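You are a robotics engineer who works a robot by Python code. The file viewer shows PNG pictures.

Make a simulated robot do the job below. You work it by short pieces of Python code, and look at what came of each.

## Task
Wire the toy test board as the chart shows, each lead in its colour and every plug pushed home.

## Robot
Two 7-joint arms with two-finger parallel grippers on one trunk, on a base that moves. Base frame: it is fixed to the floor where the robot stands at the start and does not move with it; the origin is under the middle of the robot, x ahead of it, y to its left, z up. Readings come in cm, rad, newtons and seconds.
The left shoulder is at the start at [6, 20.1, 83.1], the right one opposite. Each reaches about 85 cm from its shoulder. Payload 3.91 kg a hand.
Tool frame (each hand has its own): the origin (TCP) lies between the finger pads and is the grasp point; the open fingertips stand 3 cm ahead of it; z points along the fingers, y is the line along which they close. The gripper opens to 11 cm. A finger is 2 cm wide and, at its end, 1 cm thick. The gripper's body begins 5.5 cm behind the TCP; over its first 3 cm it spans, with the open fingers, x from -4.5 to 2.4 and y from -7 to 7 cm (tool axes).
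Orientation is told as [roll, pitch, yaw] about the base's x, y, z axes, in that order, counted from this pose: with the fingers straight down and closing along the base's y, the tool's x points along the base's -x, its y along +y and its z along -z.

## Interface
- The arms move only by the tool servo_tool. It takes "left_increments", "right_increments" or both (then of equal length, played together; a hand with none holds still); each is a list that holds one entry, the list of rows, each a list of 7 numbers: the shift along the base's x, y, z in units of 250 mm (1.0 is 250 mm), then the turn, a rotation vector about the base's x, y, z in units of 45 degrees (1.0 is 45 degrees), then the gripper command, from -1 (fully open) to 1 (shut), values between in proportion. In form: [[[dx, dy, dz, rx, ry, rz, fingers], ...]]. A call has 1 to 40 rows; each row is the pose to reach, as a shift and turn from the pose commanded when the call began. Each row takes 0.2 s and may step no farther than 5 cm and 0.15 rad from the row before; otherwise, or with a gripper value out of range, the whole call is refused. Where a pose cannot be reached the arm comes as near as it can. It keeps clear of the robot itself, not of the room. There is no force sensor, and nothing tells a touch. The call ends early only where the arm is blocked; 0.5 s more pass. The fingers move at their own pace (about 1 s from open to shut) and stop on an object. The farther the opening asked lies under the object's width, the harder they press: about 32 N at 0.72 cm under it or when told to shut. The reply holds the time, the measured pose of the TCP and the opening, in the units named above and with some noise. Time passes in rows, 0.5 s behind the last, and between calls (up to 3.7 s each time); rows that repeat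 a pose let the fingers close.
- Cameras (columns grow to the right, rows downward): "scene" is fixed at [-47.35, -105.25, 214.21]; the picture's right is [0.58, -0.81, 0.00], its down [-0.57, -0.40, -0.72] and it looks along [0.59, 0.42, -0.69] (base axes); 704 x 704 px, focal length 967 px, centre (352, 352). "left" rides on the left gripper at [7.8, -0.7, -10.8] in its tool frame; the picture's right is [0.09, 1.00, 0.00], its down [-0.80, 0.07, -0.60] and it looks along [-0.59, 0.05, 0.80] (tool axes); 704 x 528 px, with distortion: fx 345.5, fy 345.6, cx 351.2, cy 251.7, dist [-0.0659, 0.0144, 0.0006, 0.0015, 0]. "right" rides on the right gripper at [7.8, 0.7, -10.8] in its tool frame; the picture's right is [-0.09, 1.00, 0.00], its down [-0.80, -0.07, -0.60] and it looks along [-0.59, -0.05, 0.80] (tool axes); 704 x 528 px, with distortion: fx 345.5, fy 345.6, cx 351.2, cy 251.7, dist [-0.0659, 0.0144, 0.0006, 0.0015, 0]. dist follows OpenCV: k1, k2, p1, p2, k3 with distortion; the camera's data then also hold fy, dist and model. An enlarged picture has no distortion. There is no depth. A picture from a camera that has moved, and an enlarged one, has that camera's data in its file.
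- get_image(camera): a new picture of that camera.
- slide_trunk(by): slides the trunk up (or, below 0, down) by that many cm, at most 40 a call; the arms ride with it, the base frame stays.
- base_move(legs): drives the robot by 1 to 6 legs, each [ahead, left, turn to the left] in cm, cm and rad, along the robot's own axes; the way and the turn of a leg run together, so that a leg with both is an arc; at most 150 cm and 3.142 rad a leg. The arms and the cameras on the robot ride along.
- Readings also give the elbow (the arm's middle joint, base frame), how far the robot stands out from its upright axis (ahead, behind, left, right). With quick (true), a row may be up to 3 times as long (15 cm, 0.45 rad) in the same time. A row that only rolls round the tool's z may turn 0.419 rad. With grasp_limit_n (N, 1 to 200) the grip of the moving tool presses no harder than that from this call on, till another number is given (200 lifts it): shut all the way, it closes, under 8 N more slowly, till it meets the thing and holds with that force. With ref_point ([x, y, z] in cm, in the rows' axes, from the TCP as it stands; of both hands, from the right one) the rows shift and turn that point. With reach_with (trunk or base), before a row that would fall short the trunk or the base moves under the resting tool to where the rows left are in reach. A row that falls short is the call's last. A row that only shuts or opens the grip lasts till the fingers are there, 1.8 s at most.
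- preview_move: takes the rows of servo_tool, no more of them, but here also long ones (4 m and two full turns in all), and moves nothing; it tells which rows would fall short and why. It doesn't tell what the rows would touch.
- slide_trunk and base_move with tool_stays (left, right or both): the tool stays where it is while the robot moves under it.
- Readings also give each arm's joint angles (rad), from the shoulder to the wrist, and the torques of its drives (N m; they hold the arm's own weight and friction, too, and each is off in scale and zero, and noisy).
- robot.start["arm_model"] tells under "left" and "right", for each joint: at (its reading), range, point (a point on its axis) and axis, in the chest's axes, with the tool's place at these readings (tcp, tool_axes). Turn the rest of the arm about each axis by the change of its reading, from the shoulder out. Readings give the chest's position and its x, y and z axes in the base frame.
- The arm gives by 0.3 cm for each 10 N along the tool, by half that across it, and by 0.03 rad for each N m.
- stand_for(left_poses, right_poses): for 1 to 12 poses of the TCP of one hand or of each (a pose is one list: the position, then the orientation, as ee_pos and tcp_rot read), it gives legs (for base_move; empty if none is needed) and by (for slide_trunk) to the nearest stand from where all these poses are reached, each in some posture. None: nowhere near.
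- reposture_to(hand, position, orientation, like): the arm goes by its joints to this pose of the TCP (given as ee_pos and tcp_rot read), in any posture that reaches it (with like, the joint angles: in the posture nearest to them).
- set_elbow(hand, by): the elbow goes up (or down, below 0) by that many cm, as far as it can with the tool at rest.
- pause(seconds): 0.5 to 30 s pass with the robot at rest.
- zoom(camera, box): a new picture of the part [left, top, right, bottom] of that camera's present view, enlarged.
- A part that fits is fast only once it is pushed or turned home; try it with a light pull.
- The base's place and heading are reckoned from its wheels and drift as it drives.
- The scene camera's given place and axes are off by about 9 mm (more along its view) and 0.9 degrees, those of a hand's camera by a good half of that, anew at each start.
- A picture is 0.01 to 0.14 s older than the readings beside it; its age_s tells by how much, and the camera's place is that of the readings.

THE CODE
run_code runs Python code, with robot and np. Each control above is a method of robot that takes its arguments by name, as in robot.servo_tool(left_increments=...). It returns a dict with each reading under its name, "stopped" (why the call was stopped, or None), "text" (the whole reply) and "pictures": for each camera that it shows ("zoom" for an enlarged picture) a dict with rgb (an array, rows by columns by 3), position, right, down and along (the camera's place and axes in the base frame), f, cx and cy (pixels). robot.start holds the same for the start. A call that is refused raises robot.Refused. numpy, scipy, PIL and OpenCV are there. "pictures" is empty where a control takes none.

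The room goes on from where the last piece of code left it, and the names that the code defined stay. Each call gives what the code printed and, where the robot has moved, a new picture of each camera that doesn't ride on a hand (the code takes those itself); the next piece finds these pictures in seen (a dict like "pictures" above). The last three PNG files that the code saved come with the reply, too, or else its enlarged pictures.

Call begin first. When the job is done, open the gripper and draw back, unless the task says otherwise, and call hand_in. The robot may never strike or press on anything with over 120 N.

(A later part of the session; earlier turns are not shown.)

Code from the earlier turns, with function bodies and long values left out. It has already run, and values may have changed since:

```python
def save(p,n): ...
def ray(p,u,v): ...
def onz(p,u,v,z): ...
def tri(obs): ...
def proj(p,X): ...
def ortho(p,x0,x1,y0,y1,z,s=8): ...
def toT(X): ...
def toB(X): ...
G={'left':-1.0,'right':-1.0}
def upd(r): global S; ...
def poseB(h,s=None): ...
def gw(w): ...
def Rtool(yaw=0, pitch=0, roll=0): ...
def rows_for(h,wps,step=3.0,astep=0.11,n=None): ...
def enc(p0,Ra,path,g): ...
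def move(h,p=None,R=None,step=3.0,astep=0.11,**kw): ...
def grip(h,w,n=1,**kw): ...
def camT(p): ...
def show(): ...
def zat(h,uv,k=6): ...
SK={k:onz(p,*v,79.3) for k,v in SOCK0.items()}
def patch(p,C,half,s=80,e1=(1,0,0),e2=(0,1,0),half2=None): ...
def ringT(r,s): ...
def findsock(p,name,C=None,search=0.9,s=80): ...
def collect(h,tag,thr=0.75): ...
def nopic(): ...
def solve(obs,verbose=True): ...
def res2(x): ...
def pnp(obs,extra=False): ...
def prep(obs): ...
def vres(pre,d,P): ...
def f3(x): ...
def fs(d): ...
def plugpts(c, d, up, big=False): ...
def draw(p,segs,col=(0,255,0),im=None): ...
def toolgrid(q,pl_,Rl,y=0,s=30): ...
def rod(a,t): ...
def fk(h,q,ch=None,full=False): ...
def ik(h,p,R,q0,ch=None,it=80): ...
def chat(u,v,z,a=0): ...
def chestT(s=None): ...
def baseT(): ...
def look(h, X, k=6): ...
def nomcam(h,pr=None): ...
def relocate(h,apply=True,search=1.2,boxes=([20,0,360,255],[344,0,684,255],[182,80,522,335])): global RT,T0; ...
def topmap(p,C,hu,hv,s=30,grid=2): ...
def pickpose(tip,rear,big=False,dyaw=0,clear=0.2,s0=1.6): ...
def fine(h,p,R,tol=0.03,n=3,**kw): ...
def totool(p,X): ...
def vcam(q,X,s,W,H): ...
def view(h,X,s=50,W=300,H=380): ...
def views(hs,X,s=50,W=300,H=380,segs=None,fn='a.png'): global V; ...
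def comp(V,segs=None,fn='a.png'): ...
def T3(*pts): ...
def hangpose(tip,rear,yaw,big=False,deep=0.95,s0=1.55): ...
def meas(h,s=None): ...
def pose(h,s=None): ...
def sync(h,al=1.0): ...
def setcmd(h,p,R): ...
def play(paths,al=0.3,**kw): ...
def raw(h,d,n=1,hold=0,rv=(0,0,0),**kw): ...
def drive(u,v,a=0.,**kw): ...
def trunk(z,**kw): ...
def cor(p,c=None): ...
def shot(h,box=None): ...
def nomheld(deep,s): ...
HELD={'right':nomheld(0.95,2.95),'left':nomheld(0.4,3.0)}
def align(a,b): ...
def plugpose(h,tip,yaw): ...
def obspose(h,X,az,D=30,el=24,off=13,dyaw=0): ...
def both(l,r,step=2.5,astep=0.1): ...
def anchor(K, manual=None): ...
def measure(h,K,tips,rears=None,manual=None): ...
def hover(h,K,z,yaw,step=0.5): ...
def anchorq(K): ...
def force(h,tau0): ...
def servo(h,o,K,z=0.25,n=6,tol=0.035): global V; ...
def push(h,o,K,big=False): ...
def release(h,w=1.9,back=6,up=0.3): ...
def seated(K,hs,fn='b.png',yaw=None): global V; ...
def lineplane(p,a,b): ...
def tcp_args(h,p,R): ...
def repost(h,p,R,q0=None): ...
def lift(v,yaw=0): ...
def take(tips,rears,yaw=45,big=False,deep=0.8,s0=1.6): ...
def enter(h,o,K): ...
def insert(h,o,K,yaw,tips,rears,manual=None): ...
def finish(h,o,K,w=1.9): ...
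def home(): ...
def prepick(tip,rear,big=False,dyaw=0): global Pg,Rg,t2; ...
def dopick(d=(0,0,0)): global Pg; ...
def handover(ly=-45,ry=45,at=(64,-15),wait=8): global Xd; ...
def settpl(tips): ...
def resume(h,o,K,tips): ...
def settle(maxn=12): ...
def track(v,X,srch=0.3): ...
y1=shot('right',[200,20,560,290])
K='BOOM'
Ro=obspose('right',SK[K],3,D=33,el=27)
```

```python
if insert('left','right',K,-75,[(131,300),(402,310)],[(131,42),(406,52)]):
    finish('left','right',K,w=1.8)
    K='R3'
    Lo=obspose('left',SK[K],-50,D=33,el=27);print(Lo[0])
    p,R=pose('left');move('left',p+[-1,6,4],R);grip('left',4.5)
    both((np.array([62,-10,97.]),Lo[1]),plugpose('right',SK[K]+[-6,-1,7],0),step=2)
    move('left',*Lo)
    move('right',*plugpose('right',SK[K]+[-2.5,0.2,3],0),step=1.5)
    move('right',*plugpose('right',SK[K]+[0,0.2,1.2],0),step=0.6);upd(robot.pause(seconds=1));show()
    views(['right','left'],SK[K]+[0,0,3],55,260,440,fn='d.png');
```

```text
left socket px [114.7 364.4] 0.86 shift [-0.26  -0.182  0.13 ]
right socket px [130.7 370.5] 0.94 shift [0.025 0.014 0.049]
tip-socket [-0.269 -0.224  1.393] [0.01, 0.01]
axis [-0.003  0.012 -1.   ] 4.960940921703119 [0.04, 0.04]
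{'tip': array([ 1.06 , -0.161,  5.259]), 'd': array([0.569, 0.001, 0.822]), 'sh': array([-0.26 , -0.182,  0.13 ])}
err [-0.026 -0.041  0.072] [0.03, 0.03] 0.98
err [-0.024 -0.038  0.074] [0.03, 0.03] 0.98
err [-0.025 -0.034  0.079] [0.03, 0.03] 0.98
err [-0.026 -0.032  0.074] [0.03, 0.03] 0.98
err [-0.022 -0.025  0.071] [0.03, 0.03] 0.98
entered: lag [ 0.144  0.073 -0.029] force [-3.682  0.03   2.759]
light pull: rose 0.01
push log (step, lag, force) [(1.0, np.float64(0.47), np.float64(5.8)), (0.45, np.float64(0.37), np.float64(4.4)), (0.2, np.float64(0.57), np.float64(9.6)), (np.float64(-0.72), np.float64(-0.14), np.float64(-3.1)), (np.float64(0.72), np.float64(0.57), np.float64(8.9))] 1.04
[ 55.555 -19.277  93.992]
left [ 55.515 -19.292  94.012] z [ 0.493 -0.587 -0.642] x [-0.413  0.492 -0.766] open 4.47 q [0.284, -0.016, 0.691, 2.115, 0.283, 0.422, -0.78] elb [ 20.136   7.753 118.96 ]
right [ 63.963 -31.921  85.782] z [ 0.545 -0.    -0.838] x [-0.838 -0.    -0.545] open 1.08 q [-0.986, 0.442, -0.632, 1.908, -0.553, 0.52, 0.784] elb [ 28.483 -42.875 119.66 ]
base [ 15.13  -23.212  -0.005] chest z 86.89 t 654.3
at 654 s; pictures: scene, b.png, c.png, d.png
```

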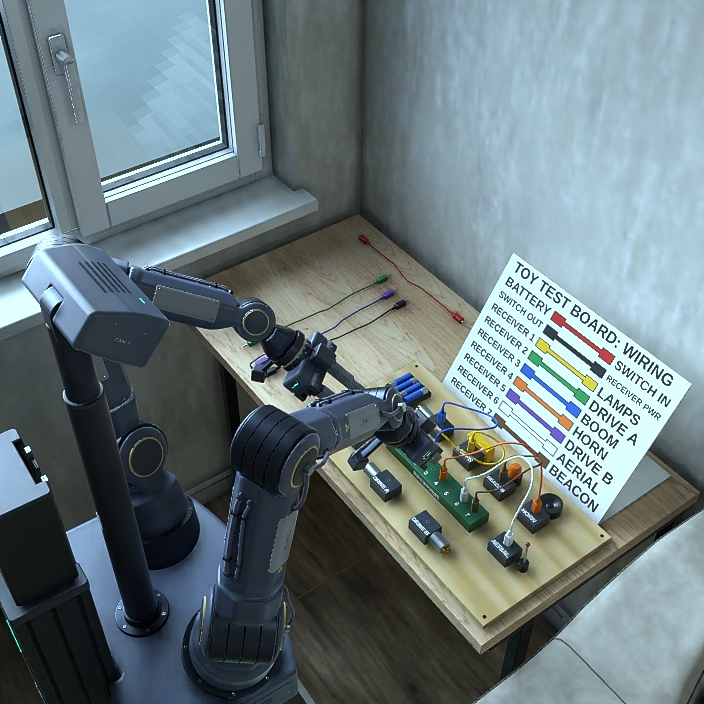

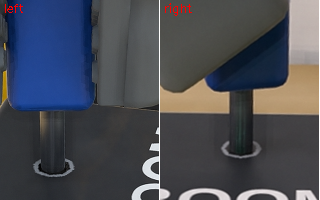

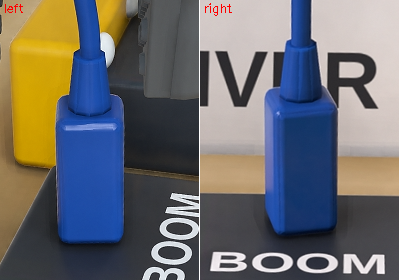

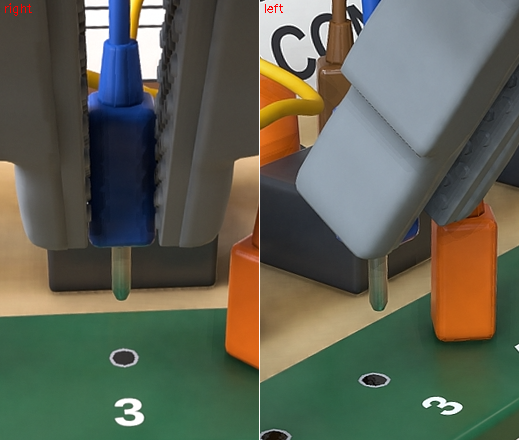

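```python
if insert('right','left',K,0,[(122,299),(378.5,309)],None):
    finish('right','left',K,w=1.55);home()
    prepick([53.0,10.97],[57.95,11.35],dyaw=0)
```

```text
right socket px [123.5 357.3] 0.93 shift [ 0.052 -0.13   0.073]
left socket px [113.9 379.6] 0.88 shift [-0.162 -0.277  0.2  ]
tip-socket [-0.151  0.029  1.507] [0.01, 0.01]
{'tip': array([ 1.428, -0.007,  4.845]), 'd': array([0.546, 0.   , 0.838]), 'sh': array([ 0.052, -0.13 ,  0.073])}
err [ 0.16   0.026 -0.084] [0.04, 0.04] 0.98
err [ 0.06   0.014 -0.038] [0.04, 0.04] 0.98
err [ 0.001 -0.043 -0.021] [0.04, 0.04] 0.98
err [-0.002 -0.035 -0.023] [0.04, 0.04] 0.98
err [-0.079  0.057  0.022] [0.04, 0.04] 0.98
err [-0.042  0.006  0.005] [0.03, 0.03] 0.98
entered: lag [ 0.176 -0.107  0.015] force [ 4.199  1.833 -1.683]
light pull: rose 0.02
push log (step, lag, force) [(1.0, np.float64(0.33), np.float64(6.6)), (0.45, np.float64(0.26), np.float64(4.9)), (0.2, np.float64(0.44), np.float64(10.2)), (np.float64(-0.59), np.float64(-0.13), np.float64(-1.1)), (np.float64(0.59), np.float64(0.45), np.float64(10.6))] 1.08
ik [-0.222  0.23   0.031  1.524 -0.348  1.484  0.304] 0.0 [ 28.474   6.127 131.251]
ik [-0.054  0.233  0.21   1.524 -0.385  1.491  0.306] 0.0 [ 28.482 -54.645 131.065]
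(array([ 0.254,  1.17 , -0.18 ,  0.992, -0.307,  1.859, -0.085]), 0.0, array([ 51.113,   8.276, 109.726]))
at 684 s; pictures: scene, b.png, c.png, a.png
```

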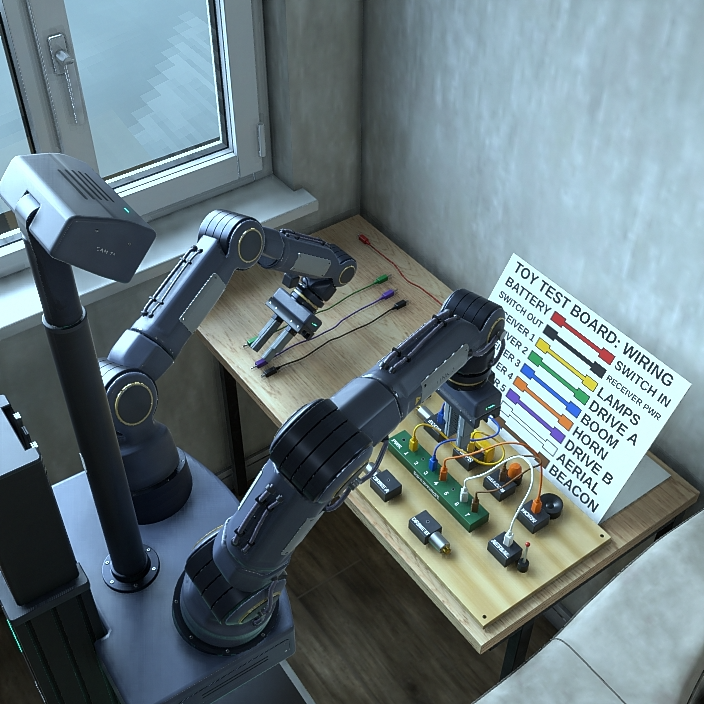

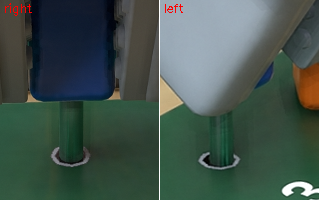

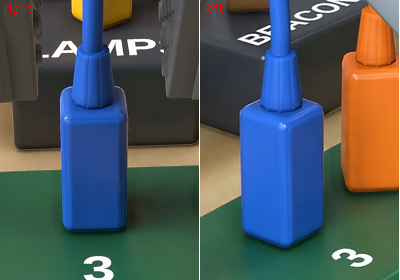

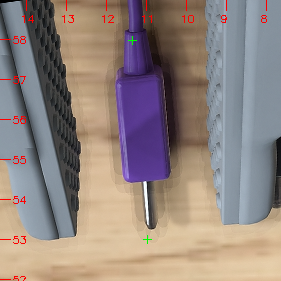

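```python
grip('left',2.2);dopick([0.25,-0.1,0]);lift(11.2)
move('left',[62,2,120],Rtool(0,10),step=1.0)
drive(14,-31);upd(robot.pause(seconds=1))
move('right',[58,-34,106],Rtool(0,0));upd(robot.pause(seconds=0.5));relocate('right')
handover(wait=8);settle();show()
```

```text
[0.052 0.046 0.037] [-0.096  0.08  -0.12 ]
opening 1.08
reloc right 13 [ 0.041 -0.015 -0.025  0.   ] 0.002
settled after 1
left [ 59.885 -10.872 119.978] z [ 0.121 -0.124 -0.985] x [-0.697  0.696 -0.173] open 1.08 q [-0.182, 0.257, 0.15, 1.112, -0.291, 1.726, -0.527] elb [ 27.909  -1.674 131.39 ]
right [ 57.489 -21.546  92.33 ] z [ 0.395  0.395 -0.829] x [-0.586 -0.587 -0.559] open 4.48 q [-0.522, 0.649, 0.206, 1.892, -0.948, 0.37, 0.653] elb [ 37.21 -51.31 128.55]
base [ 13.987 -31.078  -0.008] chest z 100.16 t 726.3
at 726 s; pictures: scene, b.png, a.png
```

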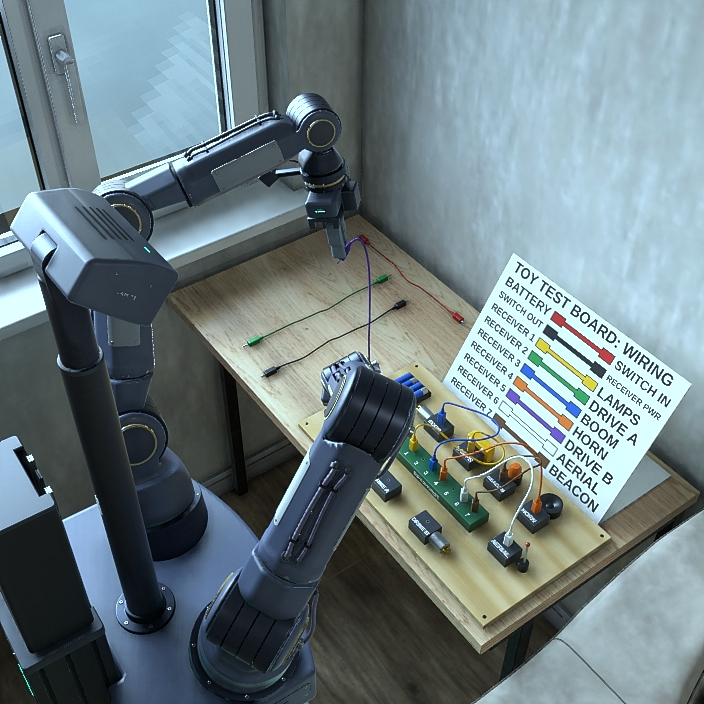

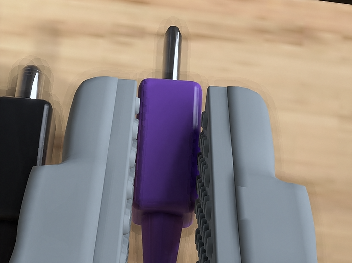

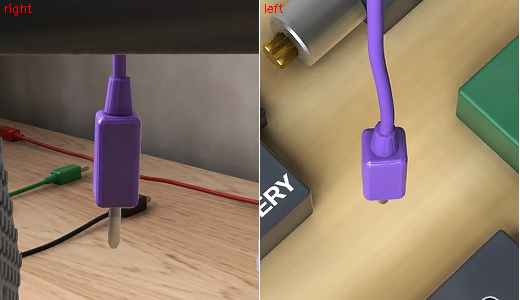

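```python
take([(114,247),(383,204)],[(119,79),(387,127)],s0=1.7)
K='R5'
Ro=obspose('right',SK[K],48,D=36,el=25);print(Ro[0])
both(([56,-17,104],Rtool(-25,34)),([53,-36,97],Rtool(45,45)))
trunk(86,tool_stays='both')
both(plugpose('left',SK[K]+[-7,5,11],-10),(Ro[0]+[0,0,1],Ro[1]),step=2)
both(plugpose('left',SK[K]+[-3,0,3.5],0),Ro,step=1.5)
move('left',*plugpose('left',SK[K]+[0,0,1.4],0),step=0.6);upd(robot.pause(seconds=1));show()
save(shot('right'),'b.png')
views(['left','right'],SK[K]+[0,0,3],55,260,440);
```

```text
hanging [ 63.794 -14.52   87.515] [0.03, 0.03] [0.07, 0.07] 5.01 [-0.017  0.053 -0.998]
opening 1.07
[ 53.084 -52.391  94.503]
left [ 63.698 -37.517  85.818] z [ 0.559  0.001 -0.829] x [-0.829 -0.001 -0.559] open 1.08 q [-0.586, 0.663, 0.244, 1.613, -1.058, 0.948, 1.349] elb [ 36.746 -12.836 115.28 ]
right [ 53.099 -52.372  94.482] z [ 0.527  0.587 -0.615] x [-0.412 -0.457 -0.788] open 1.07 q [0.436, -0.206, 0.199, 2.056, 0.674, 0.902, -1.508] elb [ 13.102 -60.161 118.09 ]
base [ 13.987 -31.078  -0.008] chest z 85.98 t 745.2
at 745 s; pictures: scene, b.png, a.png
```

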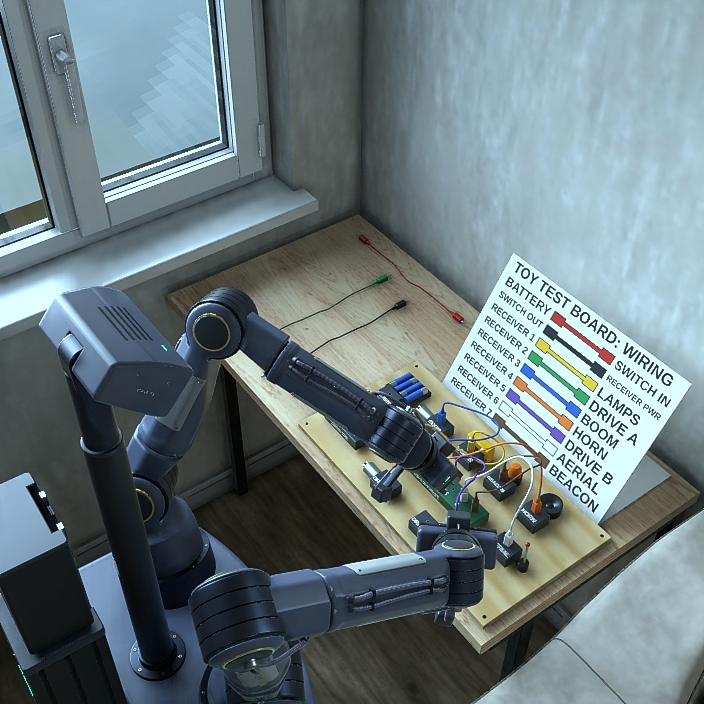

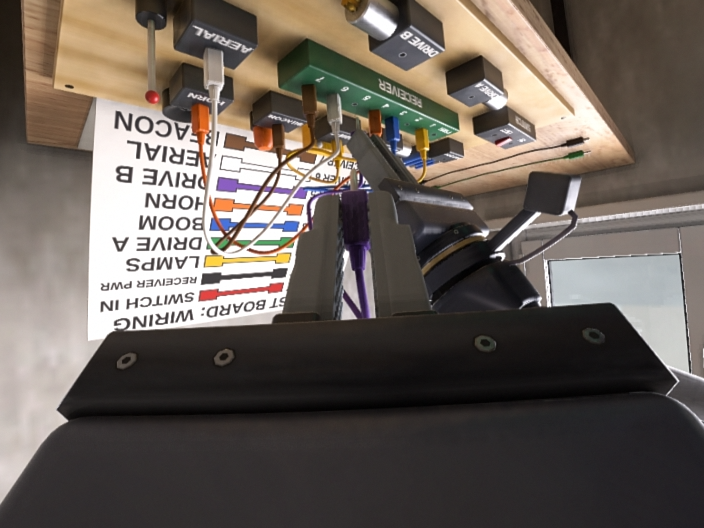

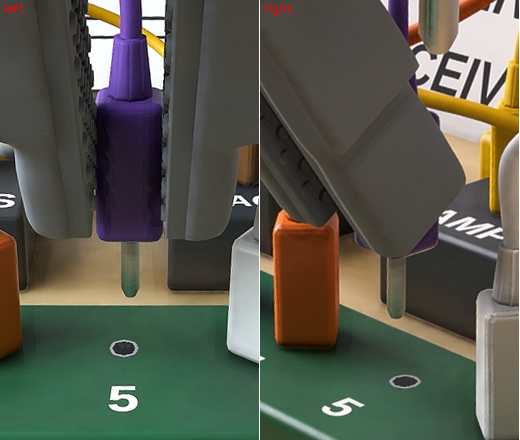

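```python
HELD['left']['d']=np.array([0.568,-0.002,0.823]);TA,TB=290,88
if insert('left','right',K,0,[(130,296),(396,317)],None): finish('left','right',K,w=1.55)
```

```text
left socket px [123.5 347.8] 0.91 shift [-0.084 -0.131 -0.126]
right socket px [144.5 381. ] 0.92 shift [-0.141  0.248  0.185]
tip-socket [-0.348 -0.138  1.435] [0.02, 0.02]
{'tip': array([ 1.184, -0.169,  4.93 ]), 'd': array([ 0.568, -0.002,  0.823]), 'sh': array([-0.084, -0.131, -0.126])}
err [ 0.108 -0.079  0.044] [0.02, 0.02] 0.72
err [0.061 0.023 0.084] [0.02, 0.02] 0.73
err [0.043 0.072 0.06 ] [0.02, 0.02] 0.69
err [ 0.005 -0.007  0.013] [0.02, 0.02] 0.68
entered: lag [ 0.126 -0.114  0.193] force [ 3.103 -0.935  2.07 ]
light pull: rose 0.02
push log (step, lag, force) [(1.0, np.float64(0.3), np.float64(6.4)), (0.45, np.float64(0.15), np.float64(7.0)), (0.2, np.float64(0.35), np.float64(8.6)), (np.float64(-0.5), np.float64(-0.13), np.float64(0.3)), (np.float64(0.5), np.float64(0.35), np.float64(9.7))] 1.08
at 758 s; pictures: scene, a.png, b.png, c.png
```

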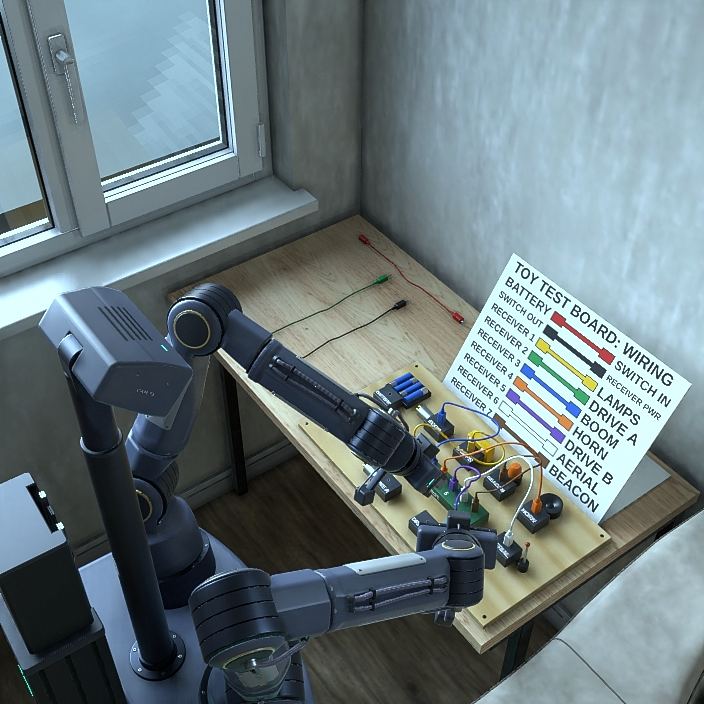

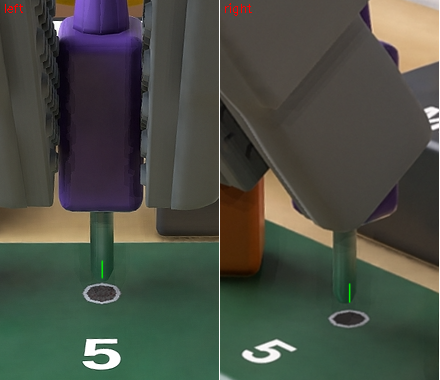

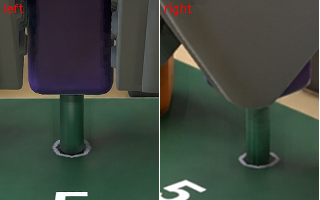

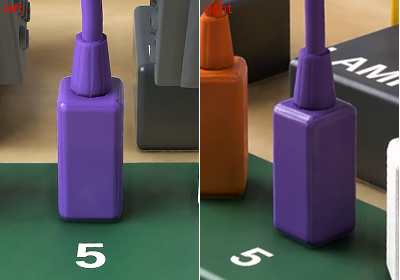

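```python
K='DRIVEB';TA,TB=300,112
Lo=obspose('left',SK[K],-72,D=34,el=26);print(Lo[0])
p,R=pose('left');move('left',p+[-4,2,4],R);move('left',[53,-27,97],Rtool(-40,42));grip('left',4.5);move('left',*Lo)
move('right',*plugpose('right',SK[K]+[-3,-5,8],15),step=1.5)
move('right',*plugpose('right',SK[K]+[-1,-1,3.5],0),step=1.5)
move('right',*plugpose('right',SK[K]+[0,0,1.2],0),step=0.7);upd(robot.pause(seconds=1));show()
views(['right','left'],SK[K]+[0,0,3],55,260,440);
```

```text
[ 52.941 -23.92   94.144]
left [ 52.935 -23.931  94.168] z [ 0.241 -0.74  -0.628] x [-0.195  0.597 -0.778] open 4.48 q [-0.204, 0.0, -0.028, 1.998, 0.599, 0.866, -1.454] elb [ 19.549   0.37  117.9  ]
right [ 56.206 -40.614  85.742] z [ 0.538  0.    -0.843] x [-0.843 -0.    -0.538] open 1.07 q [1.492, -0.602, 1.744, 2.093, 0.188, 0.485, 0.171] elb [ 17.814 -43.494 118.58 ]
base [ 13.987 -31.078  -0.008] chest z 86.12 t 769.4
at 769 s; pictures: scene, a.png
```

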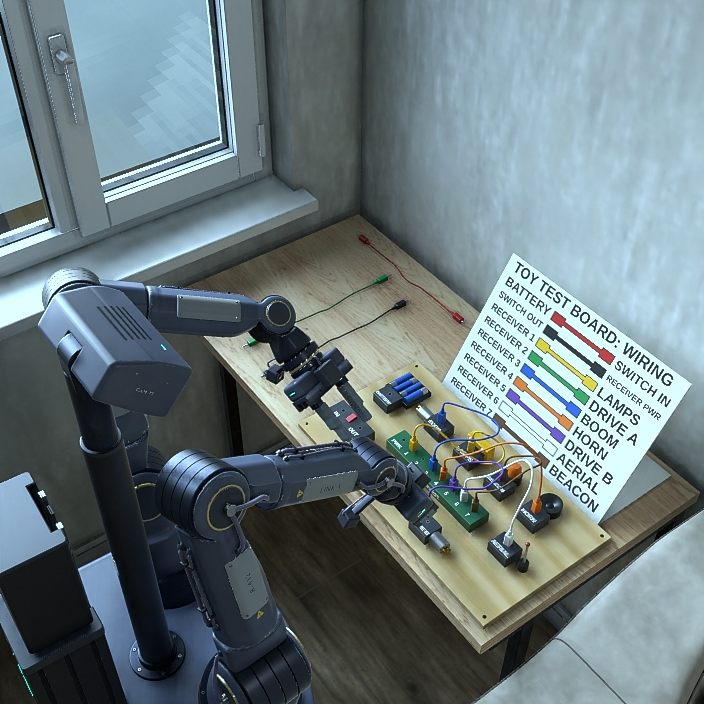

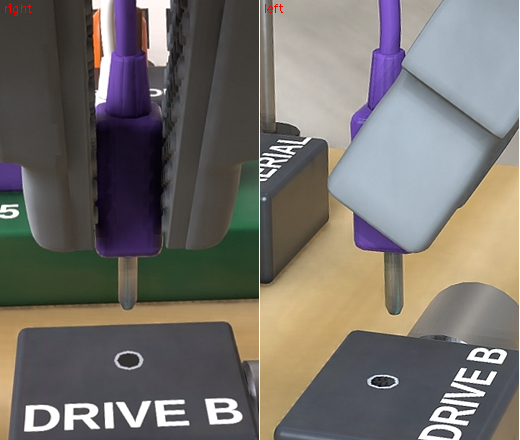

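```python
if insert('right','left',K,0,[(127,308),(394,313)],[(127,57),(388,53)]):
    finish('right','left',K,w=1.9);home();drive(16,-18)
    move('right',[60,-28,106],Rtool(0,0));upd(robot.pause(seconds=0.5));relocate('right')
    prepick([54.85,17.4],[59.8,17.6])
```

```text
right socket px [128.3 359.7] 0.89 shift [ 0.092 -0.038  0.119]
left socket px [122.4 381.1] 0.87 shift [-0.104 -0.142  0.206]
tip-socket [-0.244  0.027  1.431] [0.02, 0.02]
axis [-0.023  0.004 -1.   ] 4.904820840617716 [0.06, 0.06]
{'tip': array([1.574, 0.02 , 4.834]), 'd': array([0.558, 0.004, 0.83 ]), 'sh': array([ 0.092, -0.038,  0.119])}
err [ 0.097 -0.076  0.029] [0.02, 0.02] 0.99
err [-0.056 -0.026  0.05 ] [0.01, 0.01] 0.99
err [-0.042 -0.016  0.013] [0.02, 0.02] 0.99
err [ 0.031 -0.003  0.066] [0.03, 0.03] 0.99
entered: lag [-0.188  0.05  -0.094] force [ 2.099 -1.052  2.195]
light pull: rose 0.03
push log (step, lag, force) [(1.0, np.float64(0.57), np.float64(6.3)), (0.45, np.float64(0.52), np.float64(10.2)), (0.2, np.float64(0.71), np.float64(12.6)), (np.float64(-0.86), np.float64(-0.12), np.float64(-10.5)), (np.float64(0.86), np.float64(0.71), np.float64(4.9))] 1.07
ik [-0.051  0.233  0.209  1.52  -0.387  1.493  0.3  ] 0.0 [ 27.322 -62.356 130.956]
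reloc right 11 [-0.039  0.002 -0.136 -0.002] 0.002
(array([ 0.268,  1.2  , -0.154,  0.92 , -0.359,  1.898, -0.118]), 0.0, array([ 52.203,  13.814, 108.694]))
at 803 s; pictures: scene, b.png, c.png, a.png
```

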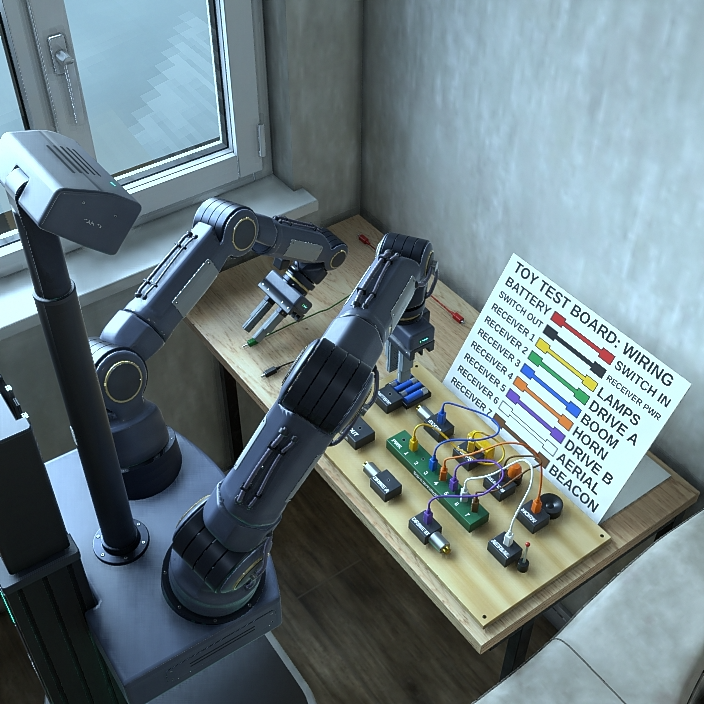

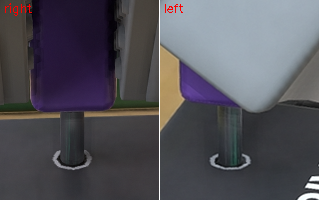

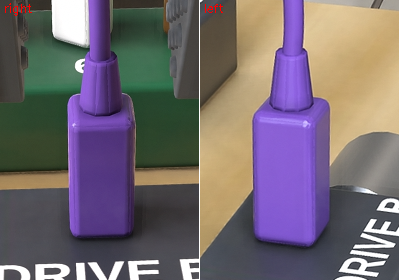

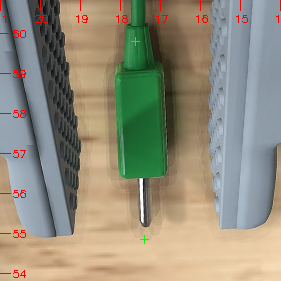

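```python
dopick([0.3,0,0.05]);lift(17.4)
move('left',[62,6,120],Rtool(0,10),step=1.0)
drive(14,-25);upd(robot.pause(seconds=1))
move('right',[58,-30,106],Rtool(0,0));upd(robot.pause(seconds=0.5));relocate('right')
handover(wait=8);settle();show()
```

```text
[-0.056  0.05   0.155] [-0.182 -0.179  0.953]
opening 1.11
reloc right 11 [ 0.03  -0.139  0.096 -0.001] 0.003
settled after 2
left [ 59.89  -10.929 120.017] z [ 0.121 -0.123 -0.985] x [-0.697  0.696 -0.173] open 1.1 q [-0.328, 0.305, 0.162, 1.126, -0.304, 1.703, -0.361] elb [ 29.437   3.027 131.71 ]
right [ 57.416 -21.553  92.324] z [ 0.395  0.396 -0.829] x [-0.587 -0.586 -0.559] open 4.5 q [-0.375, 0.517, 0.211, 2.035, -0.874, 0.3, 0.483] elb [ 35.293 -49.67  129.54 ]
base [ 14.263 -25.008  -0.002] chest z 100.04 t 847.9
at 848 s; pictures: scene, b.png, a.png
```

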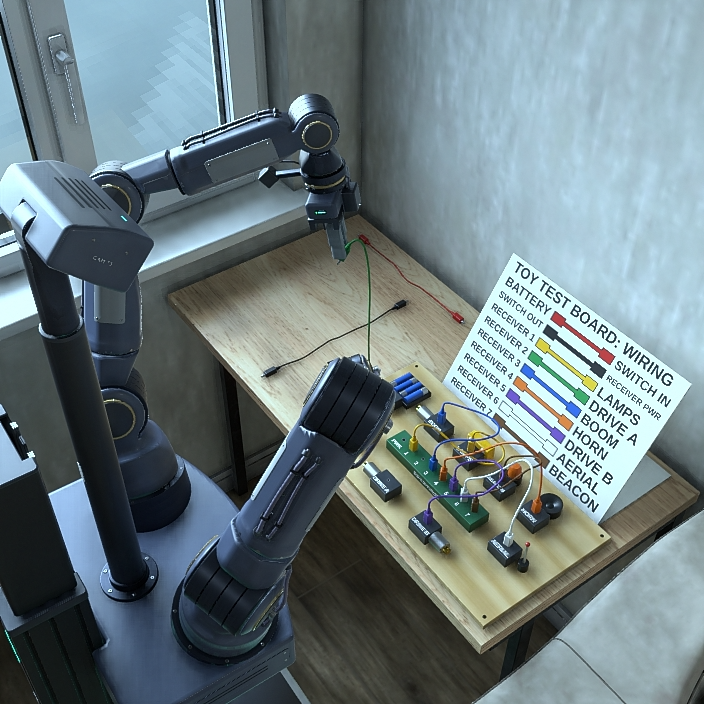

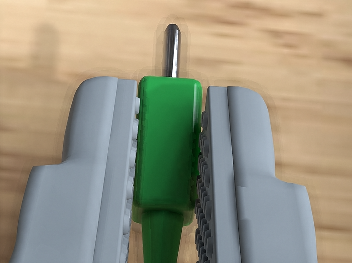

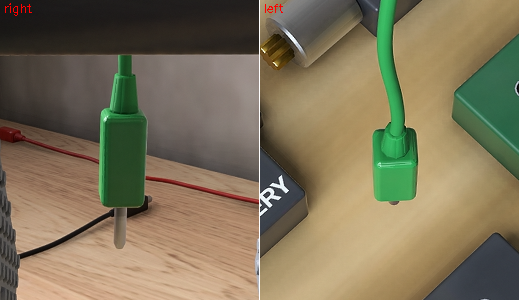

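```python
take([(119,248),(393,205)],[(125,75),(397,130)],s0=1.7)
HELD['left']=dict(tip=np.array([1.12,-0.165,5.1]),d=np.array([0.568,-0.002,0.823]))
K='R2'
Ro=obspose('right',SK[K],50,D=36,el=27);print(Ro[0])
both(([56,-15,104],Rtool(-25,34)),([53,-34,98],Rtool(45,45)))
trunk(86,tool_stays='both')
both(plugpose('left',SK[K]+[-7,4,11],-10),(Ro[0]+[0,0,1],Ro[1]),step=2)
both(plugpose('left',SK[K]+[-3,0,3.5],0),Ro,step=1.5)
move('left',*plugpose('left',SK[K]+[0,0.1,1.4],0),step=0.6);upd(robot.pause(seconds=1));show()
views(['left','right'],SK[K]+[0,0,3],55,260,440);
```

```text
hanging [ 63.632 -14.761  87.567] [0.12, 0.12] [0.07, 0.07] 5.06 [-0.018  0.045 -0.999]
opening 1.09
[ 53.754 -44.029  95.171]
left [ 63.582 -29.008  85.761] z [ 0.567  0.002 -0.823] x [-0.823  0.002 -0.567] open 1.1 q [-0.639, 0.604, 0.131, 1.682, -1.014, 0.869, 1.318] elb [ 35.221  -5.99  115.87 ]
right [ 53.79  -44.029  95.127] z [ 0.492  0.587 -0.643] x [-0.414 -0.492 -0.766] open 1.08 q [1.759, 0.557, 2.128, 2.028, -0.398, 0.817, -0.496] elb [ 16.13  -71.237 106.75 ]
base [ 14.263 -25.008  -0.002] chest z 85.96 t 867.8
at 868 s; pictures: scene, a.png
```

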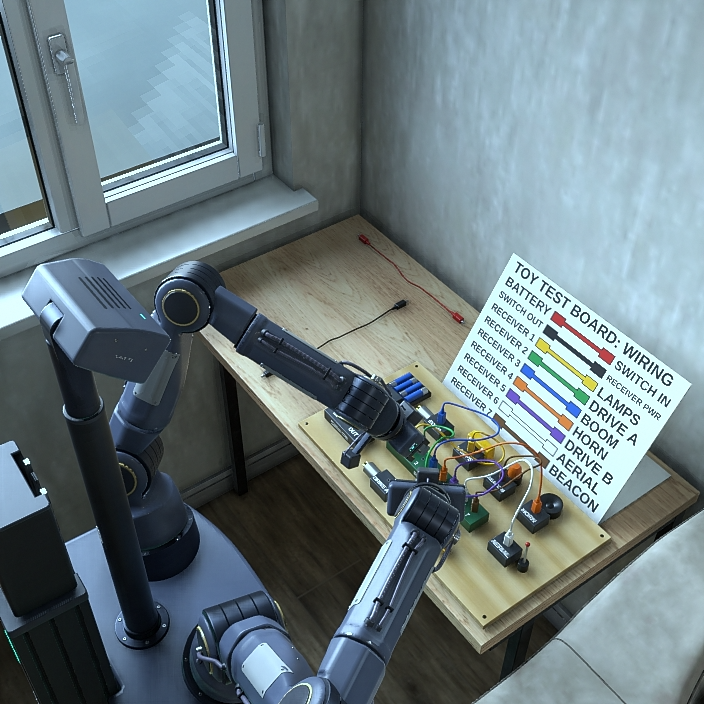

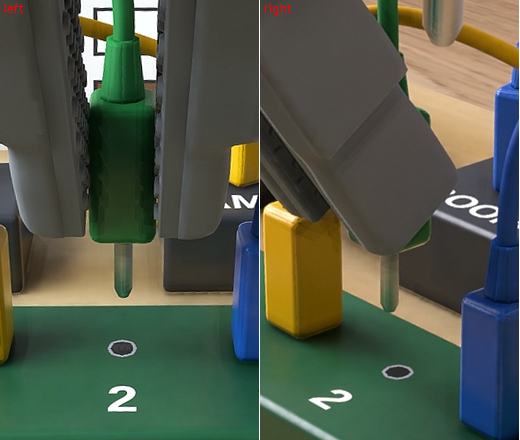

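```python
TA,TB=290,100
if insert('left','right',K,0,[(123,296),(389,310)],None): finish('left','right',K,w=1.6)
```

```text
left socket px [121.8 347.8] 0.91 shift [-0.091 -0.164 -0.138]
right socket px [137.3 371.6] 0.94 shift [-0.082  0.115  0.067]
tip-socket [-0.236 -0.034  1.349] [0.01, 0.01]
{'tip': array([ 1.209, -0.166,  4.954]), 'd': array([ 0.568, -0.002,  0.823]), 'sh': array([-0.091, -0.164, -0.138])}
err [0.124 0.01  0.048] [0.02, 0.02] 0.87
err [0.015 0.034 0.093] [0.01, 0.01] 0.88
err [ 0.026 -0.004  0.09 ] [0.02, 0.02] 0.86
entered: lag [ 0.022  0.146 -0.08 ] force [1.223 1.667 2.361]
light pull: rose 0.03
push log (step, lag, force) [(1.0, np.float64(0.39), np.float64(6.9)), (0.45, np.float64(0.57), np.float64(8.1)), (0.2, np.float64(0.75), np.float64(11.6)), (np.float64(-0.9), np.float64(-0.12), np.float64(-7.5)), (np.float64(0.9), np.float64(0.76), np.float64(12.1))] 1.1
at 880 s; pictures: scene, a.png, b.png, c.png
```

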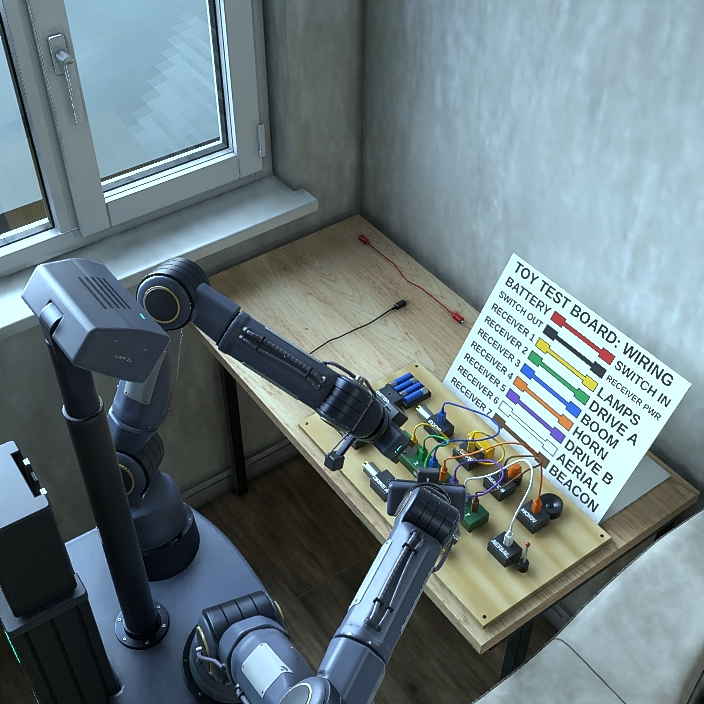

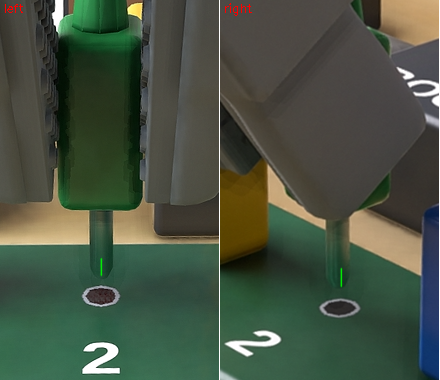

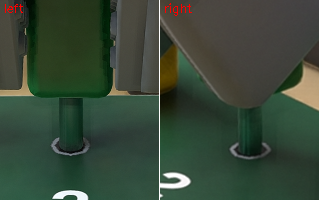

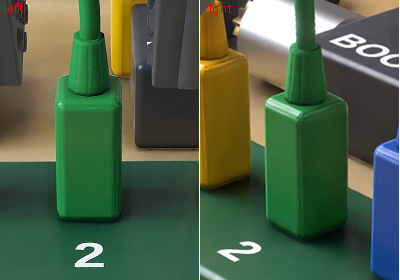

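```python
K='DRIVEA';TA,TB=300,112
Lo=obspose('left',SK[K],-70,D=34,el=26);print(Lo[0])
p,R=pose('left');move('left',p+[-4,2,4],R);move('left',[53,-17,97],Rtool(-40,42));grip('left',4.5);move('left',*Lo)
wps=[plugpose('right',SK[K]+[-3,-5,10],20),plugpose('right',SK[K]+[-1,-1,3.5],10),plugpose('right',SK[K]+[0,0,1.2],10)]
path=rows_for('right',wps,step=1.2)
r=robot.preview_move(right_increments=[enc(*pose('right'),path,G['right'])]);print(r['text'][:500])
if 'short' not in r['text'] or 'no row' in r['text'].lower():
    play({'right':path});upd(robot.pause(seconds=1));show()
    views(['right','left'],SK[K]+[0,0,3],55,260,440);
```

```text
[ 52.102 -13.121  94.144]
every row is in reach
left [ 52.093 -13.136  94.093] z [ 0.265 -0.731 -0.628] x [-0.215  0.59  -0.778] open 4.48 q [-0.457, -0.08, -0.387, 2.025, 0.56, 0.937, -1.491] elb [ 17.378   7.827 117.21 ]
right [ 55.926 -29.915  85.687] z [ 0.534  0.096 -0.84 ] x [-0.827 -0.146 -0.542] open 1.08 q [1.71, -0.367, 2.192, 2.082, -0.375, 0.483, 0.593] elb [ 21.513 -44.691 119.72 ]
base [ 14.263 -25.008  -0.002] chest z 85.88 t 891.3
at 891 s; pictures: scene, a.png
```

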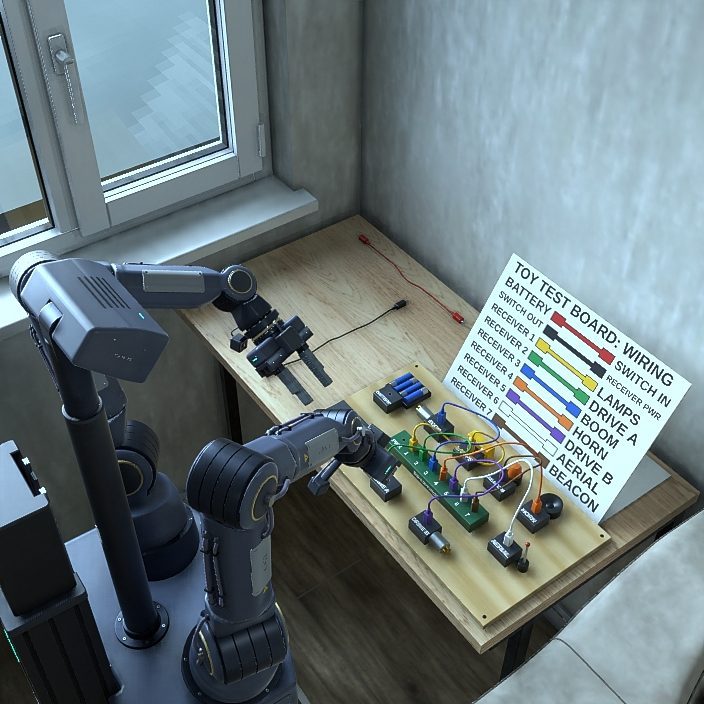

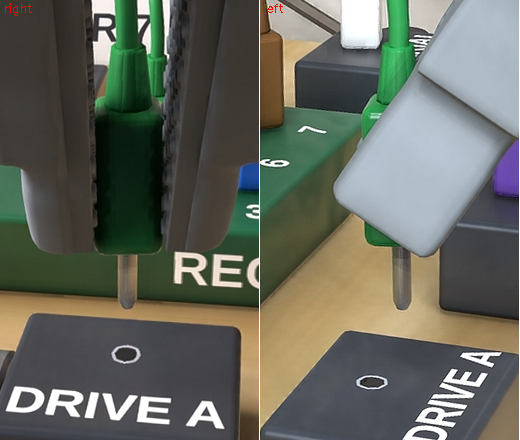

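```python
if insert('right','left',K,10,[(127,308),(402,309)],[(127,49),(398,46)]):
    finish('right','left',K,w=1.9);home();drive(16,-18)
    move('right',[60,-24,106],Rtool(0,0));upd(robot.pause(seconds=0.5));relocate('right')
    prepick([53.7,7.9],[58.25,8.07],big=True)
```

```text
right socket px [125.5 353.7] 0.91 shift [ 0.025 -0.086  0.015]
left socket px [111.5 381.8] 0.89 shift [-0.289 -0.223  0.215]
tip-socket [-0.572 -0.119  1.514] [0.02, 0.02]
axis [-0.016  0.001 -1.   ] 4.946029133142135 [0.07, 0.07]
{'tip': array([1.648, 0.013, 4.506]), 'd': array([0.555, 0.003, 0.832]), 'sh': array([ 0.025, -0.086,  0.015])}
socket not found in left None
at 893 s; pictures: scene, a.png
```

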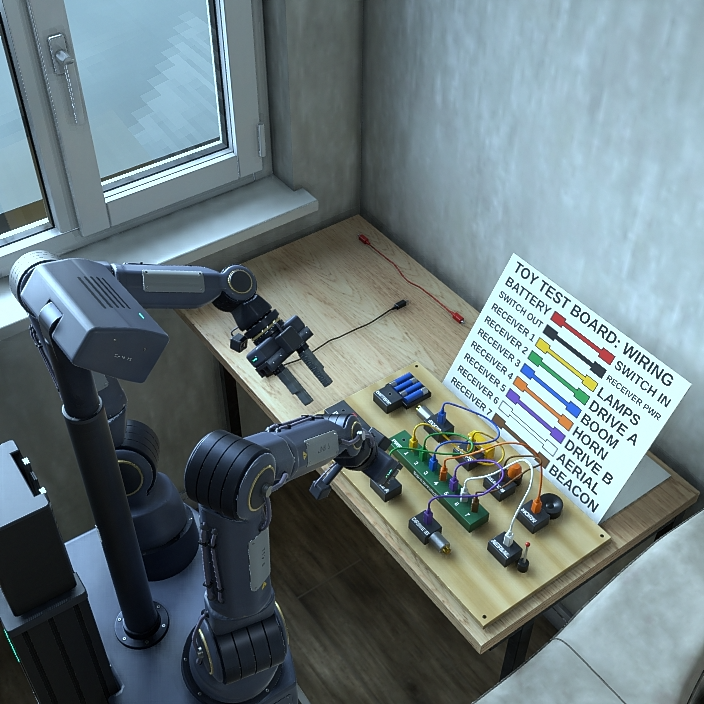

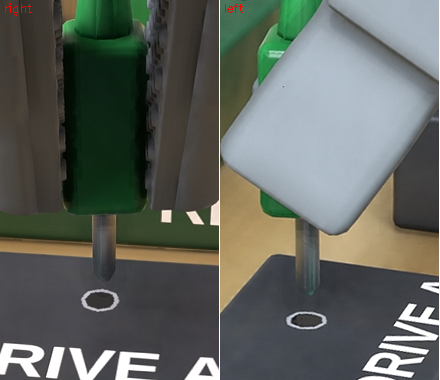

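```python
_fs=findsock
def findsock(p,name,C=None,search=0.9,s=80): return _fs(p,name,C,max(search,1.1),s)
if enter('right','left',K):
    push('right','left',K)
    finish('right','left',K,w=1.9);home();drive(16,-18)
    move('right',[60,-24,106],Rtool(0,0));upd(robot.pause(seconds=0.5));relocate('right')
    prepick([53.7,7.9],[58.25,8.07],big=True)
```

```text
err [ 0.022 -0.054  0.06 ] [0.04, 0.04] 0.99
err [ 0.047 -0.032  0.067] [0.03, 0.03] 0.99
err [0.041 0.05  0.091] [0.03, 0.03] 0.99
err [-0.03   0.075  0.028] [0.04, 0.04] 0.99
err [ 0.038 -0.015  0.002] [0.03, 0.03] 0.99
err [ 0.041 -0.052  0.023] [0.04, 0.04] 0.99
entered: lag [ 0.102  0.1   -0.017] force [ 1.707  1.961 -2.128]
light pull: rose 0.02
push log (step, lag, force) [(1.0, np.float64(0.27), np.float64(7.1)), (0.45, np.float64(0.43), np.float64(9.9)), (0.2, np.float64(0.63), np.float64(13.2)), (np.float64(-0.78), np.float64(-0.13), np.float64(-6.1)), (np.float64(0.78), np.float64(0.62), np.float64(12.4))] 1.08
ik [-0.04   0.222  0.207  1.528 -0.385  1.489  0.291] 0.0 [ 27.489 -55.98  130.992]
reloc right 8 [ 0.005  0.02  -0.003  0.001] 0.002
(array([ 0.047,  1.169, -0.257,  1.147, -0.153,  1.77 ,  0.003]), 0.0, array([ 53.015,   7.97 , 111.883]))
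at 927 s; pictures: scene, b.png, c.png, a.png
```

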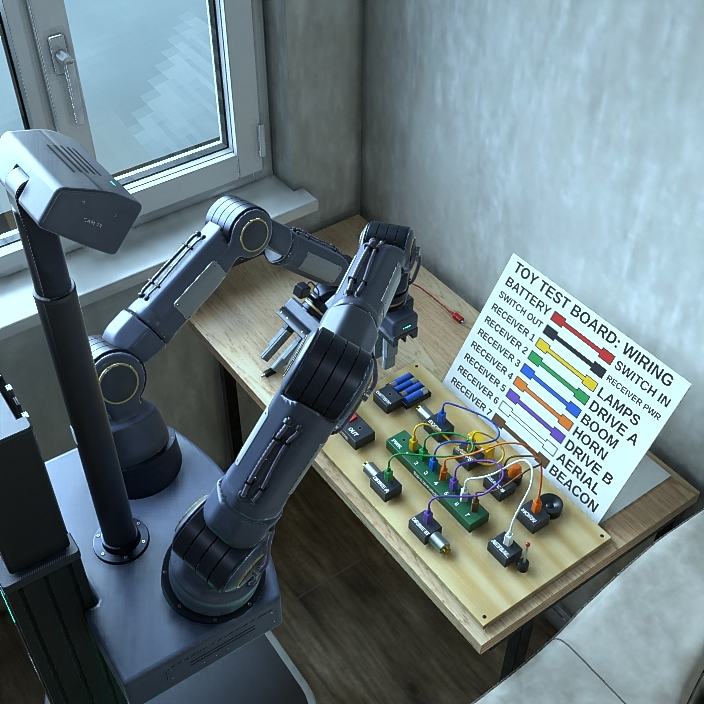

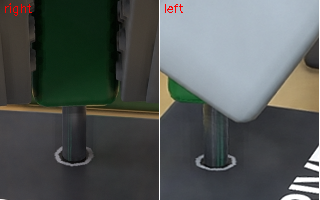

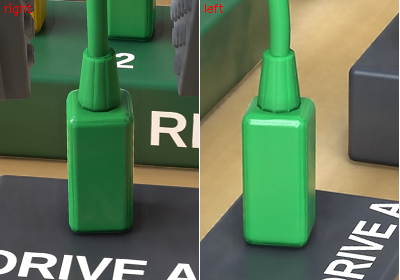

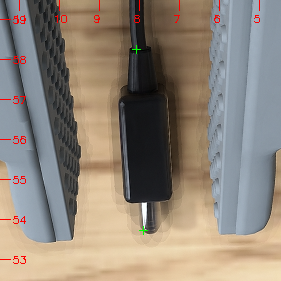

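```python
move('right',[54,-36,106],Rtool(0,10))
dopick([-0.03,-0.1,0]);lift(7.8)
handover(at=(62,-11),wait=8);settle();show()
```

```text
[-0.03   0.138 -0.164] [-1.339  0.999 -0.226]
opening 1.12
settled after 1
left [ 57.871  -6.938 120.   ] z [ 0.123 -0.121 -0.985] x [-0.696  0.696 -0.173] open 1.11 q [-0.476, 0.236, 0.093, 1.248, -0.284, 1.672, -0.264] elb [ 28.638   9.753 132.14 ]
right [ 55.547 -17.471  92.375] z [ 0.397  0.395 -0.829] x [-0.587 -0.585 -0.56 ] open 4.48 q [-0.443, 0.407, 0.108, 2.18, -0.843, 0.229, 0.473] elb [ 33.615 -43.331 131.07 ]
base [ 15.743 -18.021  -0.001] chest z 100.1 t 960.8
at 961 s; pictures: scene, b.png, a.png
```

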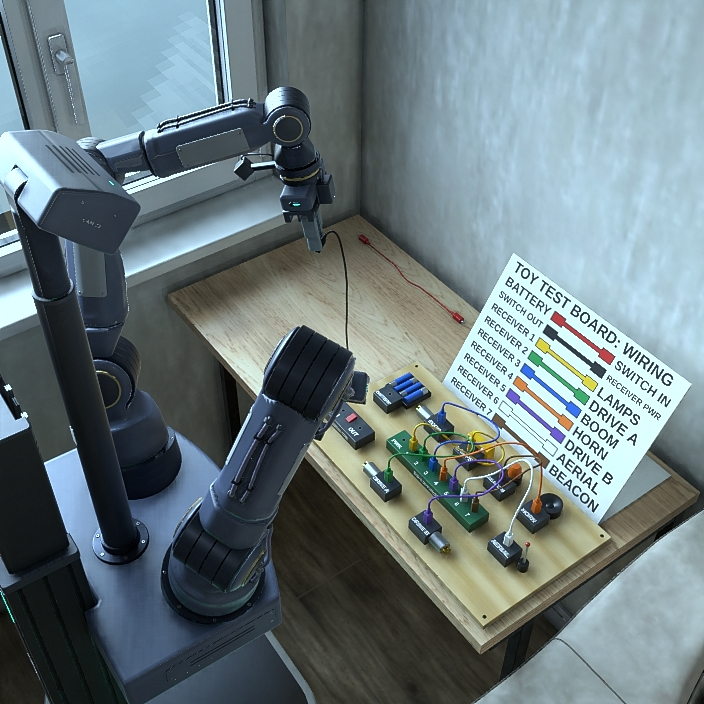

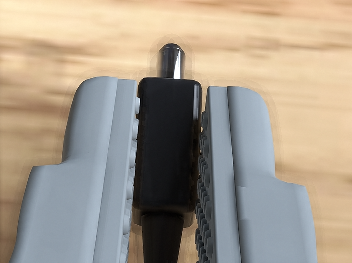

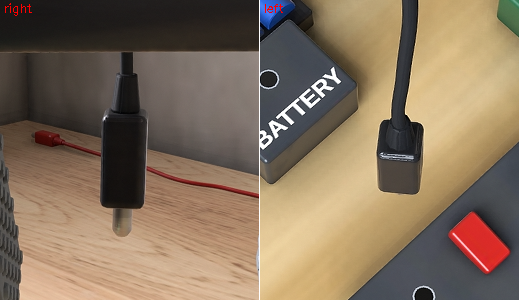

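```python
take([(121,236),(398,191)],[(127,75),(400,121)],big=True,s0=1.7)
HELD['left']=dict(tip=np.array([1.12,-0.165,5.1])-0.4*np.array([0.568,0,0.823]),d=np.array([0.568,-0.002,0.823]))
K='PWR'
Ro=obspose('right',SK[K],22,D=35,el=27);print(Ro[0])
both(([57,-8,104],Rtool(-50,34)),([51,-26,98],Rtool(30,45)))
trunk(86,tool_stays='both')
both(plugpose('left',SK[K]+[-4,6,10],-55),Ro,step=2)
move('left',*plugpose('left',SK[K]+[-1.5,2,3.5],-55),step=1.5)
move('left',*plugpose('left',SK[K]+[0,0.2,1.5],-55),step=0.6);upd(robot.pause(seconds=1));show()
views(['left','right'],SK[K]+[0,0,3],55,260,440);
```

```text
hanging [ 61.636 -10.98   88.034] [0.01, 0.01] [0.02, 0.02] 4.64 [-0.028  0.035 -0.999]
opening 1.09
[ 48.912 -30.846  94.717]
left [ 64.463 -21.703  85.411] z [ 0.326 -0.463 -0.824] x [-0.47   0.677 -0.567] open 1.11 q [-0.435, 0.494, 0.073, 1.74, -0.11, 0.543, -0.449] elb [ 36.049   5.957 116.26 ]
right [ 48.929 -30.842  94.657] z [ 0.711  0.287 -0.642] x [-0.595 -0.241 -0.766] open 1.09 q [-0.869, -0.433, -0.171, 2.349, -0.836, 0.698, 0.67] elb [ 12.284 -58.967 111.11 ]
base [ 15.743 -18.021  -0.001] chest z 85.84 t 978.6
at 979 s; pictures: scene, a.png
```

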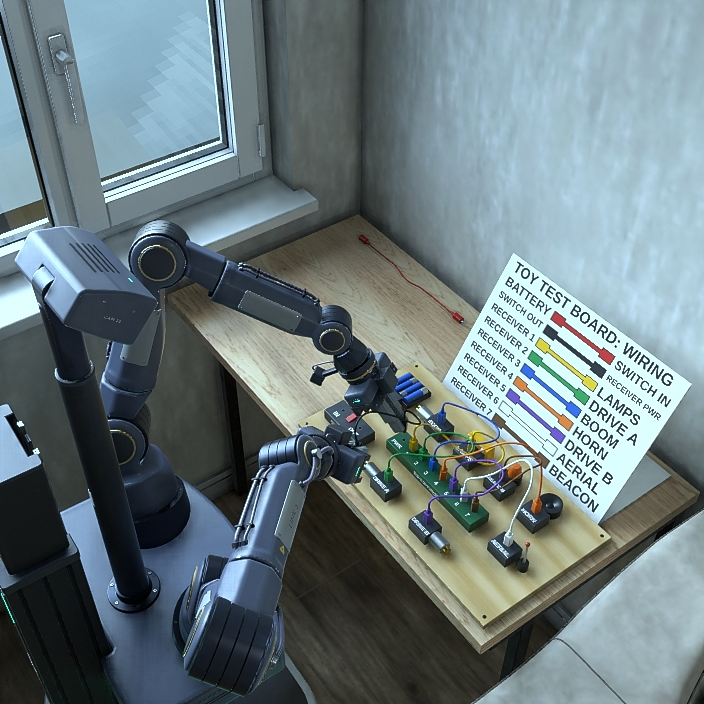

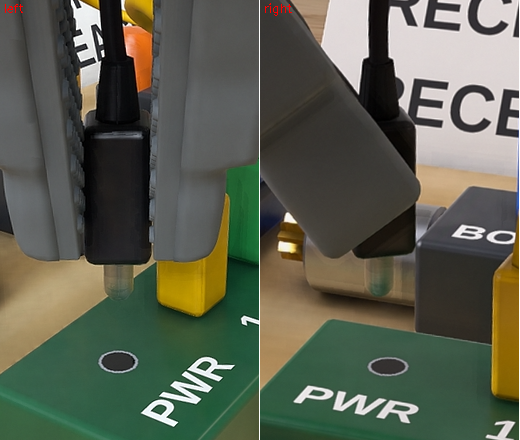

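```python
TA,TB=280,90
if insert('left','right',K,-55,[(118.5,298),(380,294)],[(115,60),(378,60)]): finish('left','right',K,w=1.75)
```

```text
left socket px [117.9 361.1] 0.92 shift [-0.176 -0.163  0.039]
right socket px [127.6 366. ] 0.96 shift [ 0.005 -0.046 -0.026]
tip-socket [-0.105  0.109  1.513] [0.0, 0.0]
axis [-0.003 -0.006 -1.   ] 4.523806532091836 [0.02, 0.02]
{'tip': array([ 0.862, -0.165,  4.782]), 'd': array([ 0.564, -0.009,  0.826]), 'sh': array([-0.176, -0.163,  0.039])}
err [ 0.006 -0.197  0.055] [0.03, 0.03] 0.98
err [ 0.001 -0.066  0.068] [0.03, 0.03] 0.98
err [-0.017 -0.039  0.077] [0.03, 0.03] 0.99
err [-0.015 -0.04   0.083] [0.03, 0.03] 0.99
err [-0.005 -0.031  0.012] [0.03, 0.03] 0.99
entered: lag [ 0.113 -0.108  0.252] force [-0.689 -0.524  3.147]
light pull: rose 0.01
push log (step, lag, force) [(0.6, np.float64(0.3), np.float64(5.1)), (0.45, np.float64(0.24), np.float64(6.3)), (0.2, np.float64(0.43), np.float64(8.8)), (np.float64(-0.58), np.float64(-0.14), np.float64(-0.2)), (np.float64(0.58), np.float64(0.43), np.float64(9.9))] 1.11
at 992 s; pictures: scene, a.png, b.png, c.png
```

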